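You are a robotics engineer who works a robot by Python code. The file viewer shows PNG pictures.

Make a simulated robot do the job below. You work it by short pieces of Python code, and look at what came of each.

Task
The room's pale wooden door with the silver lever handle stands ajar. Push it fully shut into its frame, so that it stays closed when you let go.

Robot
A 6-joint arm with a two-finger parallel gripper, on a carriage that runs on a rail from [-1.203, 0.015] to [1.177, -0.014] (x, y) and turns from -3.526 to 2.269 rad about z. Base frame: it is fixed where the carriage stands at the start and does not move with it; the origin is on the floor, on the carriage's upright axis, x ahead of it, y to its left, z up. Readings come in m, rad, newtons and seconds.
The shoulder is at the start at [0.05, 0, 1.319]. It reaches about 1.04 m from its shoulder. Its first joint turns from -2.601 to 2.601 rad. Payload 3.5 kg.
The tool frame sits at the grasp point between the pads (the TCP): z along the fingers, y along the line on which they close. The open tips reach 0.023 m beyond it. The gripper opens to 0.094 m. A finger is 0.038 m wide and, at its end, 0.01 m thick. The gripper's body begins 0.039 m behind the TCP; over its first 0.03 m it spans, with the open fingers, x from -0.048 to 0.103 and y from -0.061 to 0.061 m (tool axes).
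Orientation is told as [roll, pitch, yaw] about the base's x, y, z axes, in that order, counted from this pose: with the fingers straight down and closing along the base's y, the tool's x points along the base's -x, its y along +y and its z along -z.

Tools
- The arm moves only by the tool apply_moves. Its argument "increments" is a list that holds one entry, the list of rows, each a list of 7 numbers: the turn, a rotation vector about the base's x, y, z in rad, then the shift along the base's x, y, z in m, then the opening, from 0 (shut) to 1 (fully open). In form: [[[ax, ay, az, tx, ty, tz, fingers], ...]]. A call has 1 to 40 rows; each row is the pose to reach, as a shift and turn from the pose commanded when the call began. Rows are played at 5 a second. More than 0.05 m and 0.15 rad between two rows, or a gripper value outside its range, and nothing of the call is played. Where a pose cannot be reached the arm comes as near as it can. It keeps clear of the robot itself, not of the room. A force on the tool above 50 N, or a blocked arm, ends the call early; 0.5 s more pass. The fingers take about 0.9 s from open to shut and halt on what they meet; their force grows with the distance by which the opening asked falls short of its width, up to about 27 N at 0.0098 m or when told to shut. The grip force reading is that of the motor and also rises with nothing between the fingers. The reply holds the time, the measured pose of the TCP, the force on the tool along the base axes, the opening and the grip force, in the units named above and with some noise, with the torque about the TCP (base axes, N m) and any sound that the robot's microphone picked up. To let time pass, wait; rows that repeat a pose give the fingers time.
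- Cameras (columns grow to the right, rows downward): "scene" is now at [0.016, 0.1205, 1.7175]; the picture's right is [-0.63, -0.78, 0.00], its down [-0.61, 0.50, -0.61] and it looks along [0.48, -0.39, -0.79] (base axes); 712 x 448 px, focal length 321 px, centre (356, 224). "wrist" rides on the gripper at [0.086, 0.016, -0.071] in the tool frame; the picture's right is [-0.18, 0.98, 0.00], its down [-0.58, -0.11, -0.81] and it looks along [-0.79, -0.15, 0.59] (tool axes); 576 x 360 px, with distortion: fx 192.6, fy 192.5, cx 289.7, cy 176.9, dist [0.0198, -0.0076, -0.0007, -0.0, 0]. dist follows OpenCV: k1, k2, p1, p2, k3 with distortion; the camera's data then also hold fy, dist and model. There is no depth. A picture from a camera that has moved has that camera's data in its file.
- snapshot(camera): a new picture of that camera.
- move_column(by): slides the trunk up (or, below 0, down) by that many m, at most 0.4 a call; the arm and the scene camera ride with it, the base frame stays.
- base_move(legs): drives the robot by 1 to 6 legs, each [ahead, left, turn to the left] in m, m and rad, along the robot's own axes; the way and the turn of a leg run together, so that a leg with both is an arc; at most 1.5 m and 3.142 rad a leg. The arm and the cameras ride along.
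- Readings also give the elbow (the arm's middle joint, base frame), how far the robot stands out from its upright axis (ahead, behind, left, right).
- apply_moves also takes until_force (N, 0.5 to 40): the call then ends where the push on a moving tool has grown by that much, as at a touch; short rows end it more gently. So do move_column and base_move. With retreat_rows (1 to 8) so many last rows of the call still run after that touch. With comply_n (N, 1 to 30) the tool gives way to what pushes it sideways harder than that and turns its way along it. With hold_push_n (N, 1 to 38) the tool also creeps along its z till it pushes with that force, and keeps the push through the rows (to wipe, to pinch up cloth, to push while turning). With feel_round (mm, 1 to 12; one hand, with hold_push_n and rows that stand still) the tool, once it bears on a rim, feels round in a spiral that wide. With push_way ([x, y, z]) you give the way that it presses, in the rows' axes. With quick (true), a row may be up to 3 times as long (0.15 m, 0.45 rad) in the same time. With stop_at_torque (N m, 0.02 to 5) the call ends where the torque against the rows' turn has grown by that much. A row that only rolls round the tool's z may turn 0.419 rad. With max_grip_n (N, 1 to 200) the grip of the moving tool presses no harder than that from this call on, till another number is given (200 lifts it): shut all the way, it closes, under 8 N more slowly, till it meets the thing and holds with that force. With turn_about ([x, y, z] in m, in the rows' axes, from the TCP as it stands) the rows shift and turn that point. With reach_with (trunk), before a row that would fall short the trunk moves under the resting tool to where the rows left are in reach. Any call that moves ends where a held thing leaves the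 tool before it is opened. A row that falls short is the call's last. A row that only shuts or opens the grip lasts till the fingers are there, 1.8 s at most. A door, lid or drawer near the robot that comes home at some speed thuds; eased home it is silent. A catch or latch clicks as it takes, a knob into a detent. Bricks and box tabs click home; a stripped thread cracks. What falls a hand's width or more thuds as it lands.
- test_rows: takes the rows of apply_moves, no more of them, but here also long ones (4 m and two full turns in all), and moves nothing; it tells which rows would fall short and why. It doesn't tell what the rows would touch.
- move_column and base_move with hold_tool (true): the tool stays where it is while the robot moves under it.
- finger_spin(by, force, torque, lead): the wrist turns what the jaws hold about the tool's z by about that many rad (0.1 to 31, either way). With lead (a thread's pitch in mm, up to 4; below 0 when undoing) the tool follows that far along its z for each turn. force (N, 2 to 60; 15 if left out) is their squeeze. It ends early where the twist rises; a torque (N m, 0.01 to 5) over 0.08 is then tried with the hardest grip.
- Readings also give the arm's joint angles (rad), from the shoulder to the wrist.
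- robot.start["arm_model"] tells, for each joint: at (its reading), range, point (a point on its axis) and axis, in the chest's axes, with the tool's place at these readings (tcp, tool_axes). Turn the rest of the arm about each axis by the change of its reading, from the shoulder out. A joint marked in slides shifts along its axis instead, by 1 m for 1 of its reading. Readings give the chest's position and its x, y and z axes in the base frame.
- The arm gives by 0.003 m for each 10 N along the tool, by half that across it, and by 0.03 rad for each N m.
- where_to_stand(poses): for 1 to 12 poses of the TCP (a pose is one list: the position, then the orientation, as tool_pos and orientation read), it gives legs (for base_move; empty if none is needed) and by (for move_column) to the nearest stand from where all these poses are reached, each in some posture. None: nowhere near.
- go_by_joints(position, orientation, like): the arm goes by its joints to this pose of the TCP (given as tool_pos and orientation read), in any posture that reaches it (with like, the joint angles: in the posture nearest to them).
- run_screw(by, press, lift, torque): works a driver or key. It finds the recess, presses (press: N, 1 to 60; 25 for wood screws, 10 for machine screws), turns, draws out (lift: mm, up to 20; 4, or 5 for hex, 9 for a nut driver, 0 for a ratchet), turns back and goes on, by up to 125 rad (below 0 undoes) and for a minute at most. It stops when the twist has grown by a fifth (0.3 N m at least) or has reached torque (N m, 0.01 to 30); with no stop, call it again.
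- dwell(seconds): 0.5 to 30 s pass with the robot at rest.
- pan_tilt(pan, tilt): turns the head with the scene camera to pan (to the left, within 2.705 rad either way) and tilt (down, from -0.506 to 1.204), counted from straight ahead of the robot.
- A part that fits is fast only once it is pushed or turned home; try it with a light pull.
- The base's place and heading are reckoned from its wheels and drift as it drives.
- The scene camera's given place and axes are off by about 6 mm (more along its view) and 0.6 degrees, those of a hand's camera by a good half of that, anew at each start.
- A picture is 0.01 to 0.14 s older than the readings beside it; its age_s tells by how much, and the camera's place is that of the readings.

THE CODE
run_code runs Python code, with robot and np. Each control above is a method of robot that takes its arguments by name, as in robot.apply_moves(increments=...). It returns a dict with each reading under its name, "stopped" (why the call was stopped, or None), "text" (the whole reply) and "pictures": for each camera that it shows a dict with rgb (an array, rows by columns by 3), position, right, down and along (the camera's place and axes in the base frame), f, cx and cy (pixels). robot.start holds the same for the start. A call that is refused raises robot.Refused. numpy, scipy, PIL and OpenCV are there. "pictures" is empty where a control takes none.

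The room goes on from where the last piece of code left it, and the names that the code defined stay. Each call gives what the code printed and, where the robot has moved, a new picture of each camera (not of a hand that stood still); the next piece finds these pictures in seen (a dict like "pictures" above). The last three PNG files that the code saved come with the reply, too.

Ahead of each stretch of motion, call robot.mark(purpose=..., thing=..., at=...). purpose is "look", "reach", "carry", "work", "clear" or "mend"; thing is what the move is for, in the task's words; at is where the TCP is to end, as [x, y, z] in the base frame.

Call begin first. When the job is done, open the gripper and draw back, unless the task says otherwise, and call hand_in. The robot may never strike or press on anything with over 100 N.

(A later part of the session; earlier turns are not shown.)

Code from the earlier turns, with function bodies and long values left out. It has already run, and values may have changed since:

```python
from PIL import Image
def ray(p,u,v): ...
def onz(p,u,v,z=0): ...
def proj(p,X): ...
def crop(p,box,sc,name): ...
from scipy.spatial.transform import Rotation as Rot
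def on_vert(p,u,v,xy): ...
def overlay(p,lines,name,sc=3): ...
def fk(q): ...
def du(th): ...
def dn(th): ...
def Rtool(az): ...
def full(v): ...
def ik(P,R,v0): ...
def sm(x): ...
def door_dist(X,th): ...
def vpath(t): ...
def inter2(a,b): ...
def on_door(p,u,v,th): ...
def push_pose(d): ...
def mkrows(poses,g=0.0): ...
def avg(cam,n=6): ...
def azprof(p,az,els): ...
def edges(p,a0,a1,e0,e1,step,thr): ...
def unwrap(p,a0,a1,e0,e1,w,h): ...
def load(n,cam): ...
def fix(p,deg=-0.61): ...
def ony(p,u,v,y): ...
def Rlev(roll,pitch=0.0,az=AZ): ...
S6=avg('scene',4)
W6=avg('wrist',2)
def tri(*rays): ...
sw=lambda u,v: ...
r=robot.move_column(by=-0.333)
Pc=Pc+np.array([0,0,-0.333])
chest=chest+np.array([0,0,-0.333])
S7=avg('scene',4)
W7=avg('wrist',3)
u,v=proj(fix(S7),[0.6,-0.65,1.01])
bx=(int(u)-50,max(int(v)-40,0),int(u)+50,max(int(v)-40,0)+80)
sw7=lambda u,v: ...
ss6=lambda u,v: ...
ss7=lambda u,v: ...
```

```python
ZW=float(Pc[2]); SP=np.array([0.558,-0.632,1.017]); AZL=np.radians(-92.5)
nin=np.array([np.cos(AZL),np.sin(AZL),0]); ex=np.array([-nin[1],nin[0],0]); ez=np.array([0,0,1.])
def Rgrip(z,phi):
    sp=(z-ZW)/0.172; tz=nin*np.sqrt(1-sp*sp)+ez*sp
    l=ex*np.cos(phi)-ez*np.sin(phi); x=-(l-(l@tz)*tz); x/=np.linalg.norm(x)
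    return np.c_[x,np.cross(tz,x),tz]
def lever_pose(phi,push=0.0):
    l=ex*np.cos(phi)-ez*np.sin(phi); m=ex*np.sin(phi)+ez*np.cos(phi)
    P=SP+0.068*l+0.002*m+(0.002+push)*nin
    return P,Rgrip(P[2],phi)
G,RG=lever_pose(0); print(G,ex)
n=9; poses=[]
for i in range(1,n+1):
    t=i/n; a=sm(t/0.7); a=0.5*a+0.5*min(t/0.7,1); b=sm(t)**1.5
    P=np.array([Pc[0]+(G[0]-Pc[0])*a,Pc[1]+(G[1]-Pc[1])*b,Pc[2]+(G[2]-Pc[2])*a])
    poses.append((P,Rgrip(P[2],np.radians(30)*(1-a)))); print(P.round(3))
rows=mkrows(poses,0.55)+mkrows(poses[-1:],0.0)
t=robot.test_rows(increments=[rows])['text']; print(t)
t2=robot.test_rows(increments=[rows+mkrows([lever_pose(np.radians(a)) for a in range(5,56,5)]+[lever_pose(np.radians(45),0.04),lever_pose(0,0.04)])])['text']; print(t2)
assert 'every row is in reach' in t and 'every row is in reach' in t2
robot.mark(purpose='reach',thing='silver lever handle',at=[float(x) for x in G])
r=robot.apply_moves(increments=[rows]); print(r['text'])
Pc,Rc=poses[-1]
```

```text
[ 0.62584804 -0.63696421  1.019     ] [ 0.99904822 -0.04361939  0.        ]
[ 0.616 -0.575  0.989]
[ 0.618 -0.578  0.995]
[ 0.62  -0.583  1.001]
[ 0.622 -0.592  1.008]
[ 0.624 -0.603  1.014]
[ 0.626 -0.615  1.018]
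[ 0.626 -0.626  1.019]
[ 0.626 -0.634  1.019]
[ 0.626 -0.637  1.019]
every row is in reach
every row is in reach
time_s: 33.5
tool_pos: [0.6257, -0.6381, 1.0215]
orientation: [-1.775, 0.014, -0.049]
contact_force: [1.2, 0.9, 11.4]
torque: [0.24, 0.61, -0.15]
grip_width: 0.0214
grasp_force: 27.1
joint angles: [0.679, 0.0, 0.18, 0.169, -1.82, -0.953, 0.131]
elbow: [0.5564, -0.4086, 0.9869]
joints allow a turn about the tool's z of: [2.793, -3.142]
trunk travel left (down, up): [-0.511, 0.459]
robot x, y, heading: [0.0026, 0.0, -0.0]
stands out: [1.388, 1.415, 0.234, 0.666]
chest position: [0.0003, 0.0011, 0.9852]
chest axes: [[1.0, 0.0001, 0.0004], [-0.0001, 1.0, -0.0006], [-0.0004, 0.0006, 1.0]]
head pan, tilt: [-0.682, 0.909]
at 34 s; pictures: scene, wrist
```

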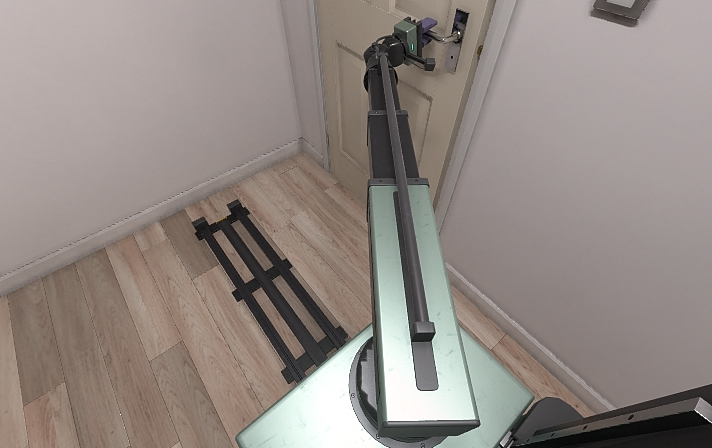

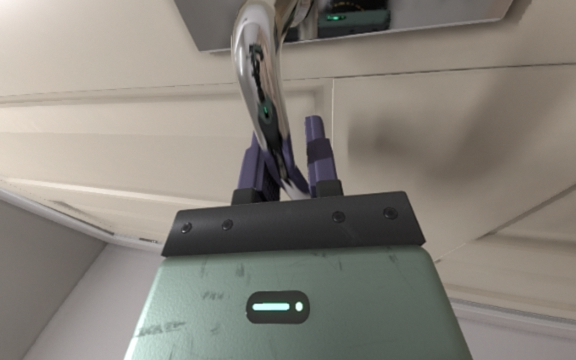

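```python
SP0=SP.copy(); poses=[]; angs=np.linspace(0,46,15)[1:]
for i,a in enumerate(angs):
    SP=SP0+np.array([0,0,0.003])*min((i+1)/3,1); poses.append(lever_pose(np.radians(a)))
rows=mkrows(poses)
robot.mark(purpose='work',thing='silver lever handle',at=[float(x) for x in poses[-1][0]])
r=robot.apply_moves(increments=[rows],until_force=15); print(r['text']); print(angs)
def Rof(r): return Rot.from_euler('xyz',r['orientation']).as_matrix()@np.diag([-1.,1,-1])
def lever_state(r):
    R=Rof(r); l=-R[:,0]; P=np.array(r['tool_pos']); F=np.array(r['contact_force']); T=np.array(r['torque'])
    return dict(ang=np.degrees(np.arctan2(-l[2],l@ex)),angpos=np.degrees(np.arctan2(-(P-SP)[2],(P-SP)@ex))+1.7,push=(P-SP)@nin-0.002,tq=(T+np.cross(P-SP,F))@nin)
print(lever_state(r))
S8=avg('scene',3); crop(S8,(396,0,496,80),12,'c2.png'); print('S',edges(S8,-66,-57,-30,-42,0.02,30)[0]); print('S7',edges(S7,-66,-57,-30,-42,0.02,30)[0])
```

```text
time_s: 37.2
tool_pos: [0.6083, -0.6374, 0.9752]
orientation: [-1.475, 0.805, 0.03]
contact_force: [3.6, -1.0, 18.6]
torque: [0.21, -0.03, -0.02]
grip_width: 0.0167
grasp_force: 26.8
joint angles: [0.689, 0.0, 0.171, 0.162, -1.485, -0.922, -0.857]
elbow: [0.5387, -0.4046, 0.985]
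joints allow a turn about the tool's z of: [3.84, -2.094]
trunk travel left (down, up): [-0.51, 0.46]
robot x, y, heading: [0.0026, 0.0, -0.0]
stands out: [1.388, 1.415, 0.235, 0.663]
chest position: [-0.0008, 0.0004, 0.9849]
chest axes: [[1.0, -0.0001, 0.0007], [0.0001, 1.0, -0.001], [-0.0007, 0.001, 1.0]]
head pan, tilt: [-0.682, 0.909]
stopped in row 14: the force on the tool changed by as much as was asked; the commanded pose now lies on the row's line, as far along as the tool got
[ 3.28571429  6.57142857  9.85714286 13.14285714 16.42857143 19.71428571
 23.         26.28571429 29.57142857 32.85714286 36.14285714 39.42857143
 42.71428571 46.        ]
{'ang': np.float64(46.20077115635642), 'angpos': np.float64(43.284098380620755), 'push': np.float64(0.0012008052120656013), 'tq': np.float64(1.1229626874459508)}
S [(-62.72, -63), (-62.38, 112), (-62.12, -30), (-60.82, -34), (-59.78, -130), (-58.76, 178), (-58.52, -30)]
S7 [(-62.78, -59), (-62.38, 110), (-62.12, -30), (-60.84, -34), (-59.8, -112), (-58.64, 142)]
at 37 s; pictures: scene, wrist, c2.png
```

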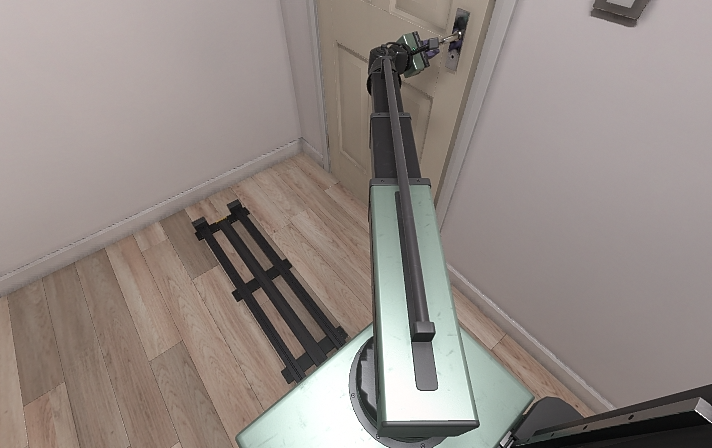

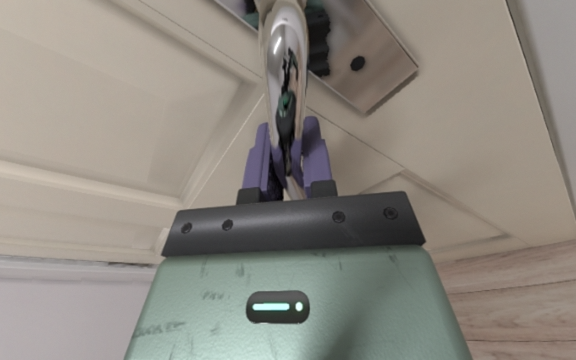

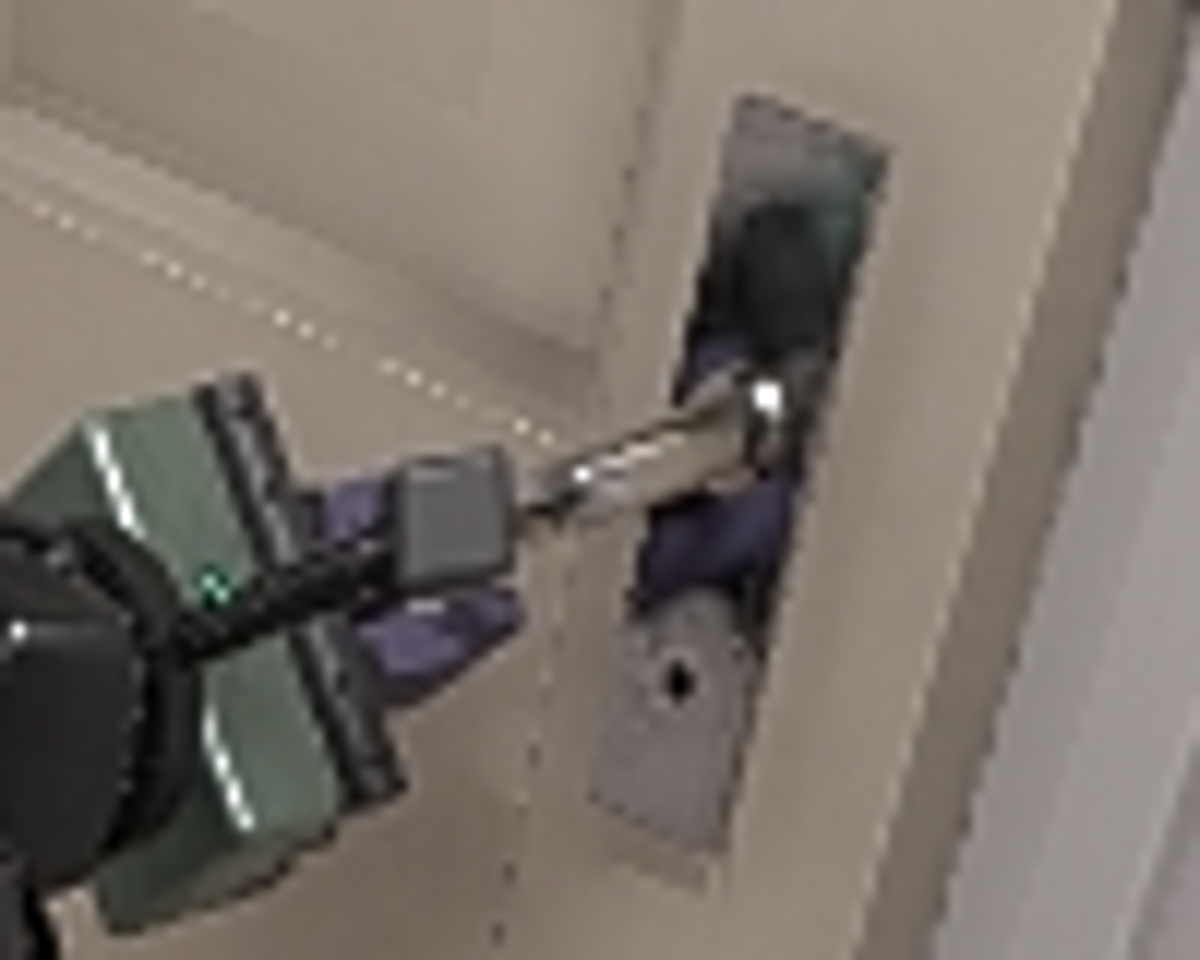

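```python
pd=np.array([np.cos(np.radians(-91.8)),np.sin(np.radians(-91.8)),0])
dd=np.cumsum(np.r_[0.002,np.full(5,0.003),np.full(12,0.002)])
rows=[[0,0,0,*map(float,pd*d),0.0] for d in dd]
robot.mark(purpose='work',thing='pale wooden door',at=[float(x) for x in np.array(r['tool_pos'])+0.024*pd])
r8=r
r=robot.apply_moves(increments=[rows],until_force=18); print(r['text']); print(dd); print(lever_state(r))
S9=avg('scene',3); W9=avg('wrist',3); crop(S9,(406,0,506,80),12,'c2.png'); print('S',edges(S9,-66,-57,-30,-42,0.02,30)[0])
```

```text
time_s: 40.5
tool_pos: [0.6068, -0.6614, 0.9748]
orientation: [-1.484, 0.793, 0.021]
contact_force: [0.0, 3.0, 6.3]
torque: [-0.09, 0.01, -0.03]
grip_width: 0.0167
grasp_force: 27.5
joint angles: [0.714, 0.0, 0.178, 0.169, -1.492, -0.899, -0.846]
elbow: [0.537, -0.4249, 0.9834]
joints allow a turn about the tool's z of: [3.84, -2.094]
trunk travel left (down, up): [-0.51, 0.46]
robot x, y, heading: [0.0027, 0.0, -0.0]
stands out: [1.388, 1.415, 0.234, 0.685]
chest position: [-0.0003, 0.0001, 0.9849]
chest axes: [[1.0, -0.0003, 0.0003], [0.0003, 1.0, -0.0007], [-0.0003, 0.0007, 1.0]]
head pan, tilt: [-0.682, 0.909]
heard: click
stopped in row 14: the force on the tool changed by as much as was asked; the commanded pose now lies on the row's line, as far along as the tool got
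[0.002 0.005 0.008 0.011 0.014 0.017 0.019 0.021 0.023 0.025 0.027 0.029
 0.031 0.033 0.035 0.037 0.039 0.041]
{'ang': np.float64(45.49542457575863), 'angpos': np.float64(43.793088671539145), 'push': np.float64(0.025243391611078213), 'tq': np.float64(0.30324704189125573)}
S [(-62.78, -62), (-62.4, 112), (-59.8, -225), (-59.56, 233)]
at 41 s; pictures: scene, wrist, c2.png
```

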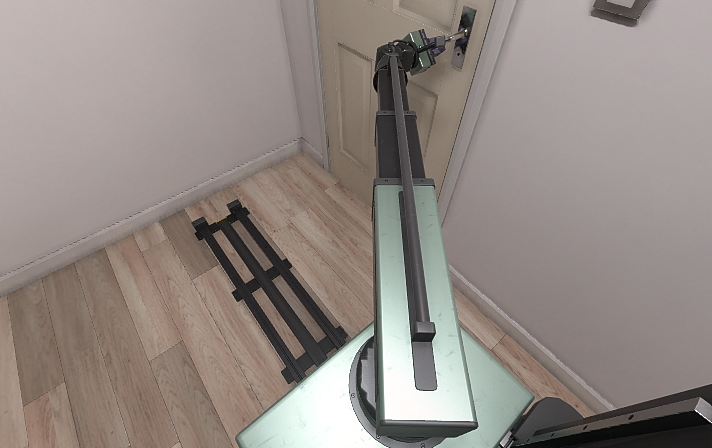

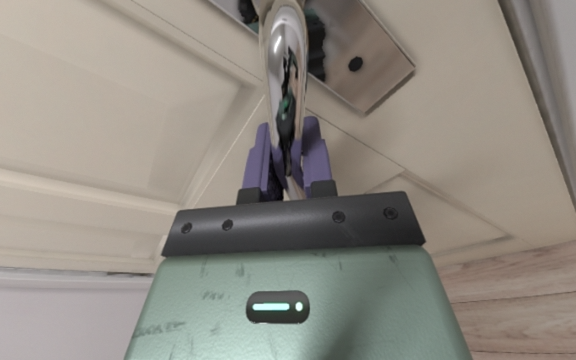

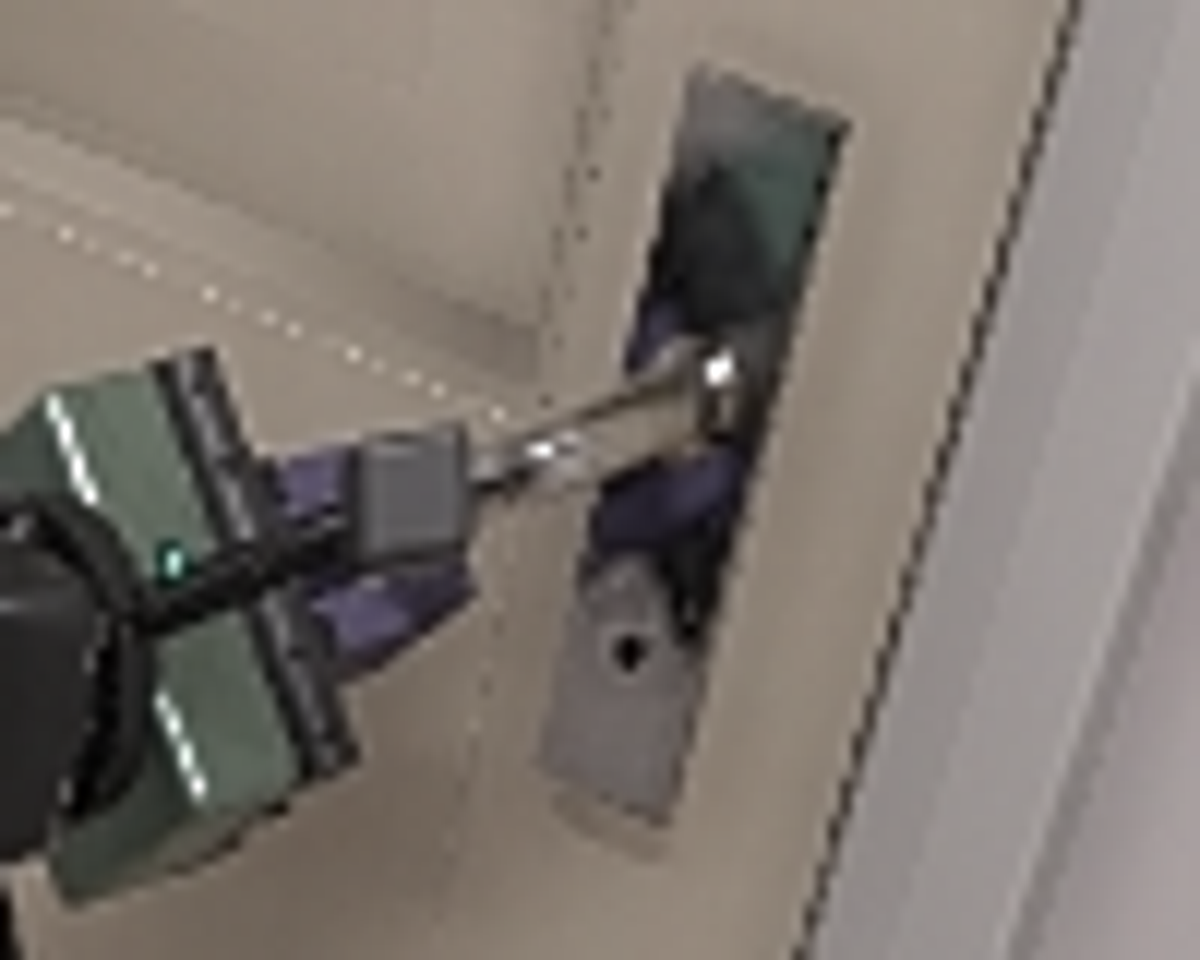

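```python
Pc,Rc=lever_pose(np.radians(45)); n=10; poses=[]
for i in range(1,n+1):
    t=i/n; a=45-(45-1.5)*(0.5*t+0.5*sm(t)); poses.append(lever_pose(np.radians(a),0.0025*min(t/0.5,1)))
rows=mkrows(poses)
robot.mark(purpose='work',thing='silver lever handle',at=[float(x) for x in poses[-1][0]+0.024*pd])
r=robot.apply_moves(increments=[rows]); print(r['text']); print(lever_state(r))
S10=avg('scene',3); W10=avg('wrist',3); crop(S10,(406,0,506,80),12,'c2.png'); print('S',edges(S10,-66,-57,-30,-42,0.02,30)[0])
```

```text
time_s: 43.0
tool_pos: [0.6229, -0.6631, 1.0215]
orientation: [-1.772, 0.068, -0.051]
contact_force: [-8.3, 6.1, 9.0]
torque: [0.35, 0.61, 0.16]
grip_width: 0.0196
grasp_force: 27.5
joint angles: [0.707, 0.0, 0.187, 0.178, -1.827, -0.916, 0.087]
elbow: [0.5555, -0.4312, 0.9838]
joints allow a turn about the tool's z of: [2.793, -2.967]
trunk travel left (down, up): [-0.51, 0.46]
robot x, y, heading: [0.0026, 0.0, -0.0]
stands out: [1.388, 1.415, 0.235, 0.691]
chest position: [-0.0011, 0.0004, 0.9848]
chest axes: [[1.0, 0.0, 0.0011], [0.0, 1.0, -0.001], [-0.0011, 0.001, 1.0]]
head pan, tilt: [-0.682, 0.909]
{'ang': np.float64(3.8962184032884766), 'angpos': np.float64(0.4018772925095506), 'push': np.float64(0.026239501451185497), 'tq': np.float64(-0.016095800240191204)}
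S [(-62.7, -68), (-62.36, 114), (-59.74, -214), (-59.52, 228)]
at 43 s; pictures: scene, wrist, c2.png
```

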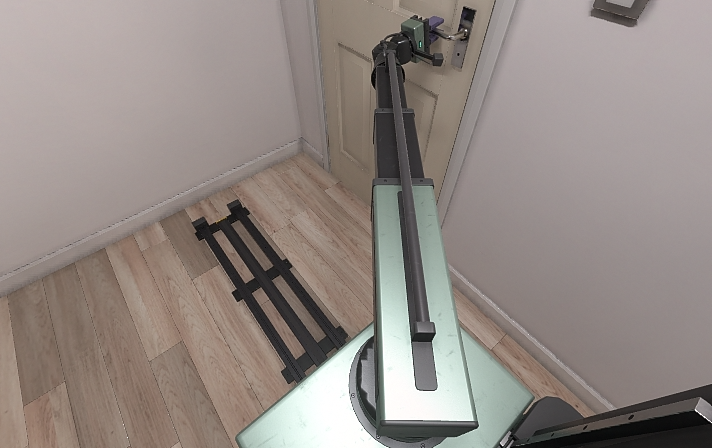

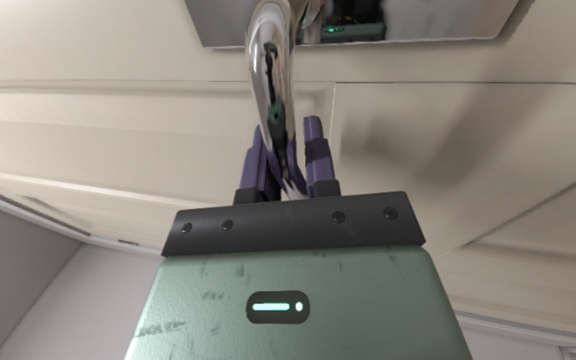

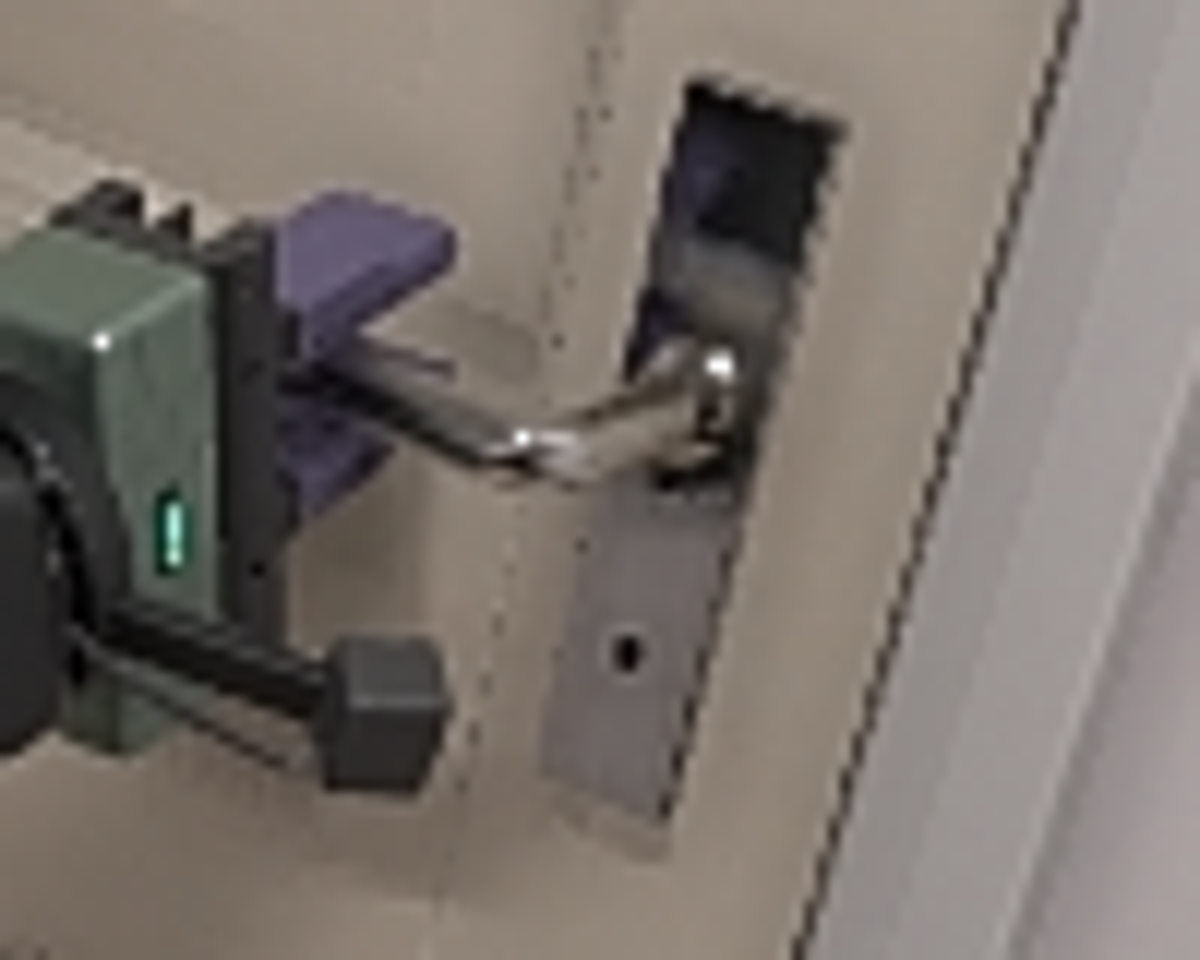

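```python
n=9
rows=[[0,0,0,0,0,0,0.55]]+[[0,0,0,*map(float,-pd*0.15*sm(i/n)),float(min(1,0.55+0.1*i))] for i in range(1,n+1)]
t=robot.test_rows(increments=[rows])['text']; print(t); assert 'every row is in reach' in t
robot.mark(purpose='clear',thing='pale wooden door',at=[float(x) for x in np.array(r['tool_pos'])-0.15*pd])
r=robot.apply_moves(increments=[rows]); print(r['text'])
import time; time.sleep(2)
S11=avg('scene',4); W11=avg('wrist',3); crop(S11,(406,0,506,80),12,'c2.png'); print('S',edges(S11,-66,-57,-30,-42,0.02,30)[0])
Image.fromarray(W11['rgb']).resize((1728,1080),Image.LANCZOS).save('w1.png')
```

```text
every row is in reach
time_s: 46.5
tool_pos: [0.6305, -0.5155, 1.022]
orientation: [-1.78, 0.045, -0.052]
contact_force: [-0.5, -0.6, -0.1]
torque: [-0.03, -0.03, 0.02]
grip_width: 0.0941
grasp_force: 0.1
joint angles: [0.532, 0.0, 0.145, 0.136, -1.808, -1.093, 0.065]
elbow: [0.5529, -0.2931, 0.9862]
joints allow a turn about the tool's z of: [2.793, -2.967]
trunk travel left (down, up): [-0.51, 0.46]
robot x, y, heading: [0.0026, 0.0, -0.0]
stands out: [1.388, 1.415, 0.233, 0.55]
chest position: [-0.0001, -0.0001, 0.9858]
chest axes: [[1.0, 0.0, 0.0], [0.0, 1.0, 0.0], [0.0, 0.0, 1.0]]
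head pan, tilt: [-0.682, 0.909]
heard: thud
S [(-62.76, -65), (-62.38, 118), (-59.78, -231), (-59.54, 239)]
at 46 s; pictures: scene, wrist, c2.png, w1.png
```

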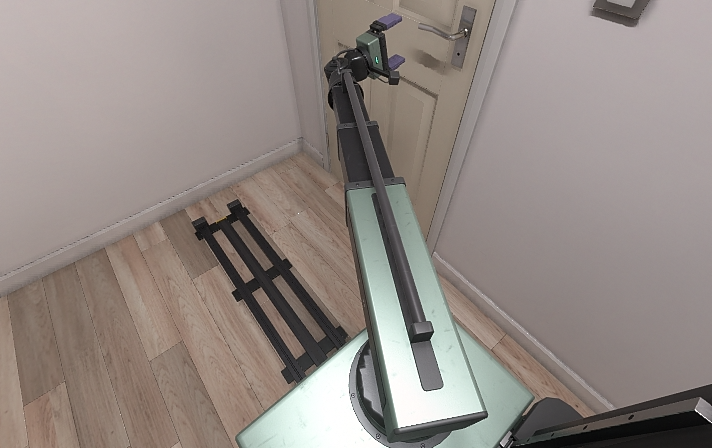

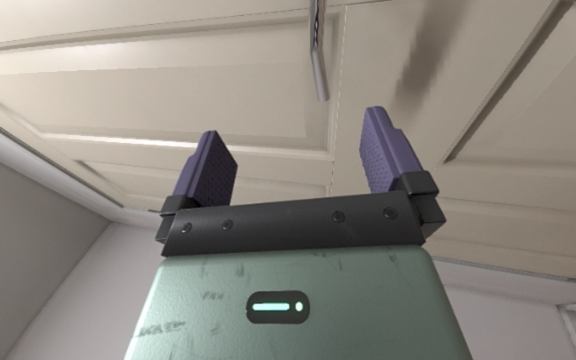

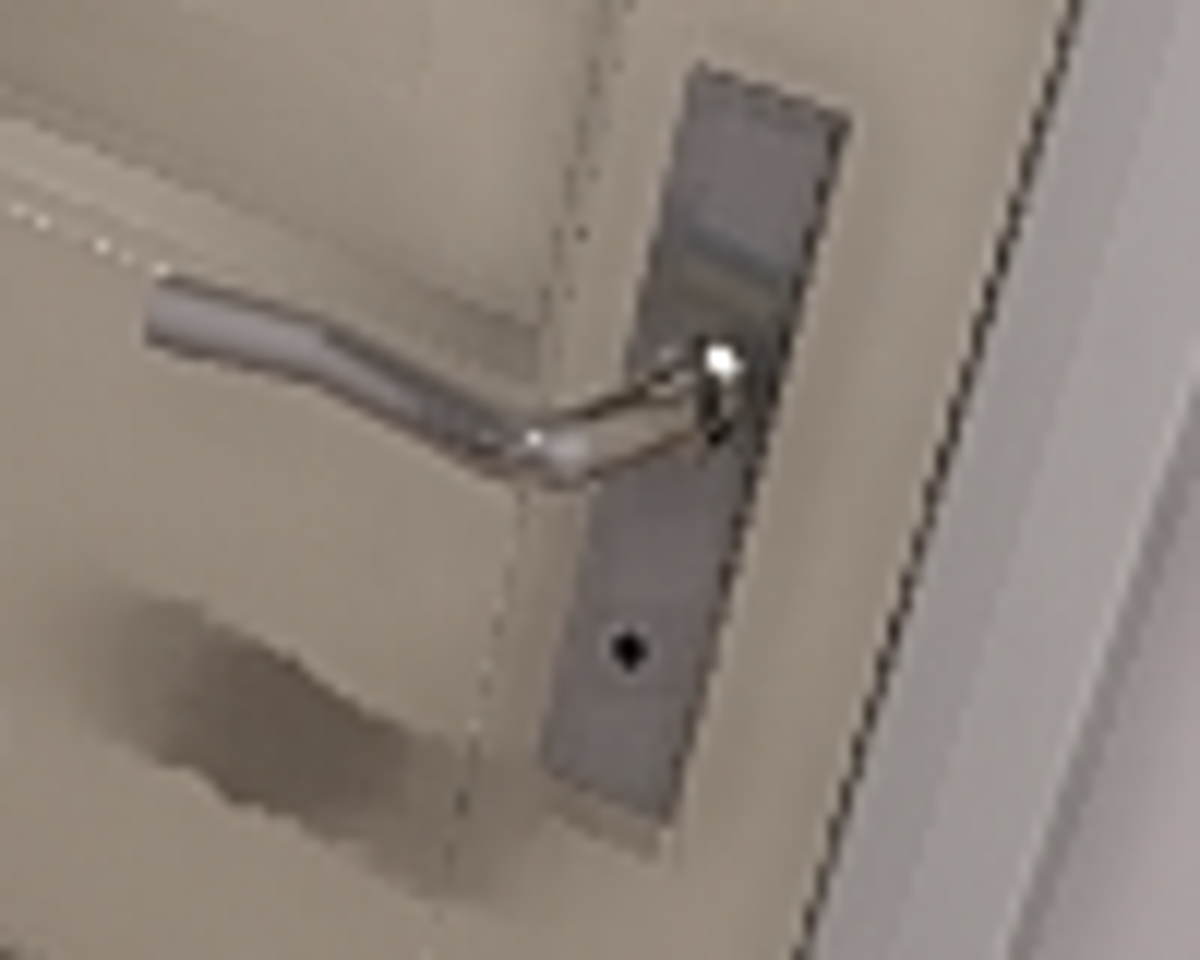

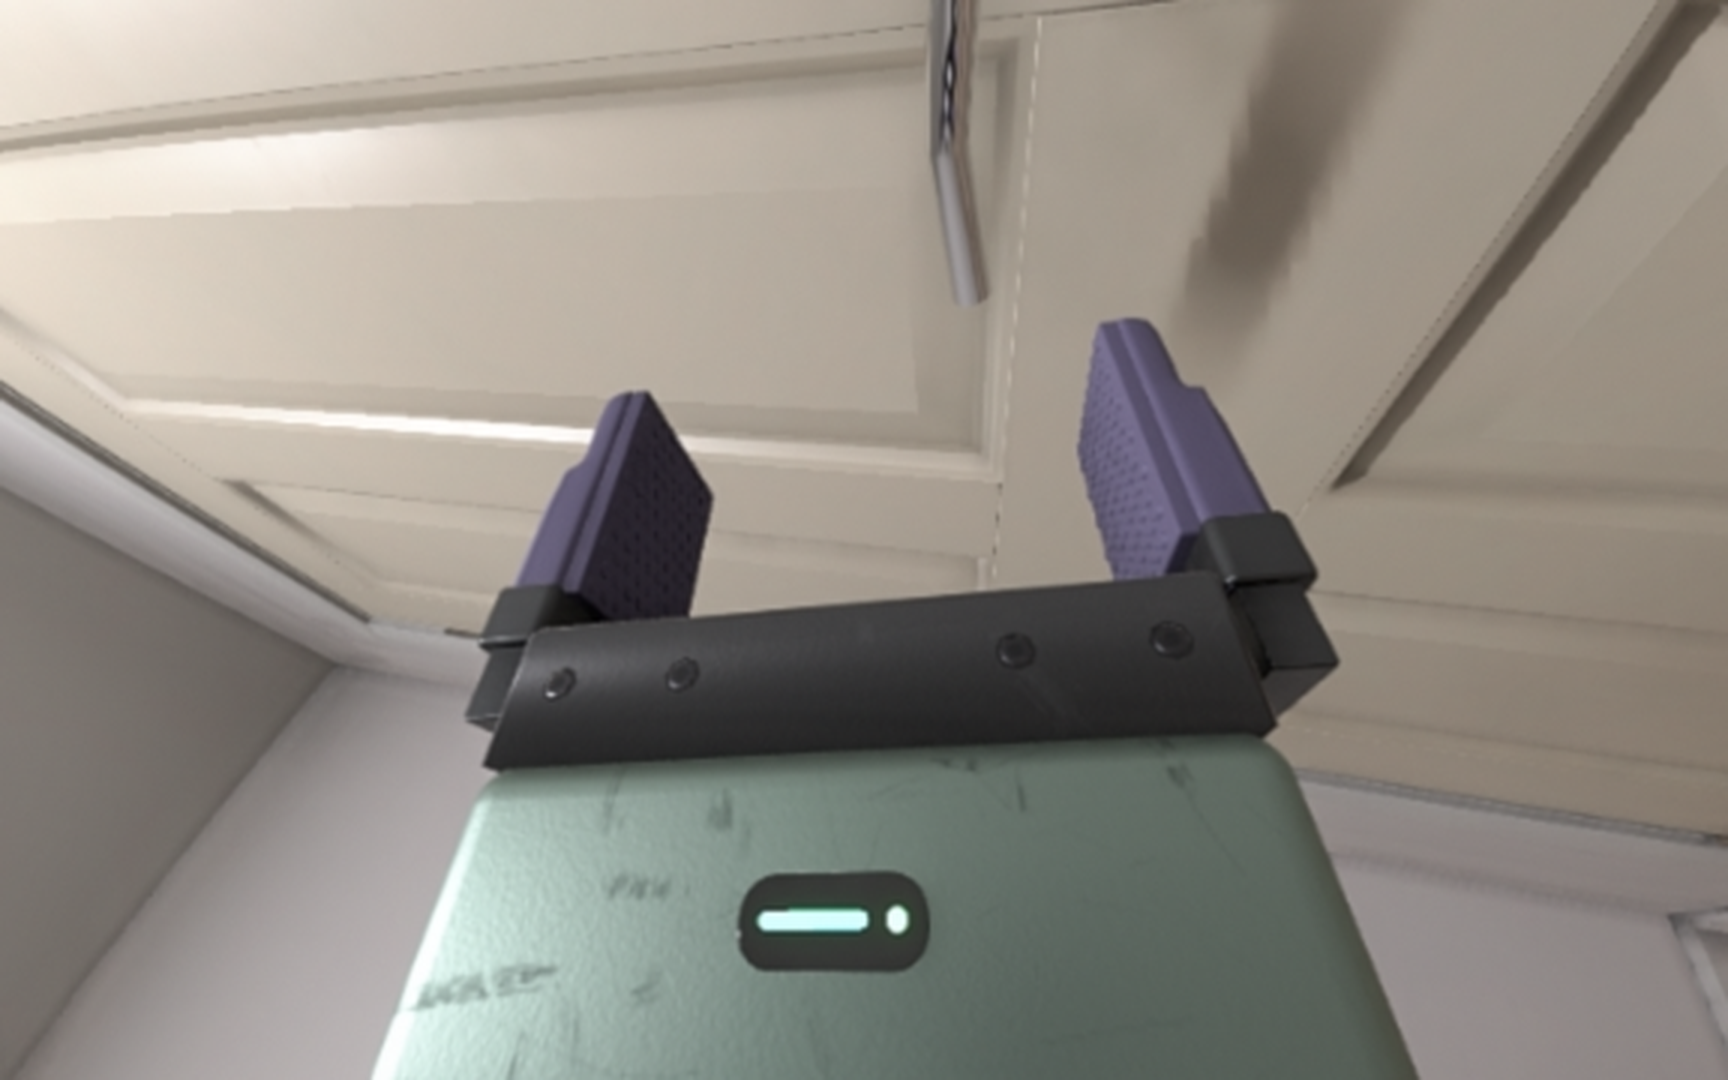

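Request:
hand_in()

```text
Handed in.
```

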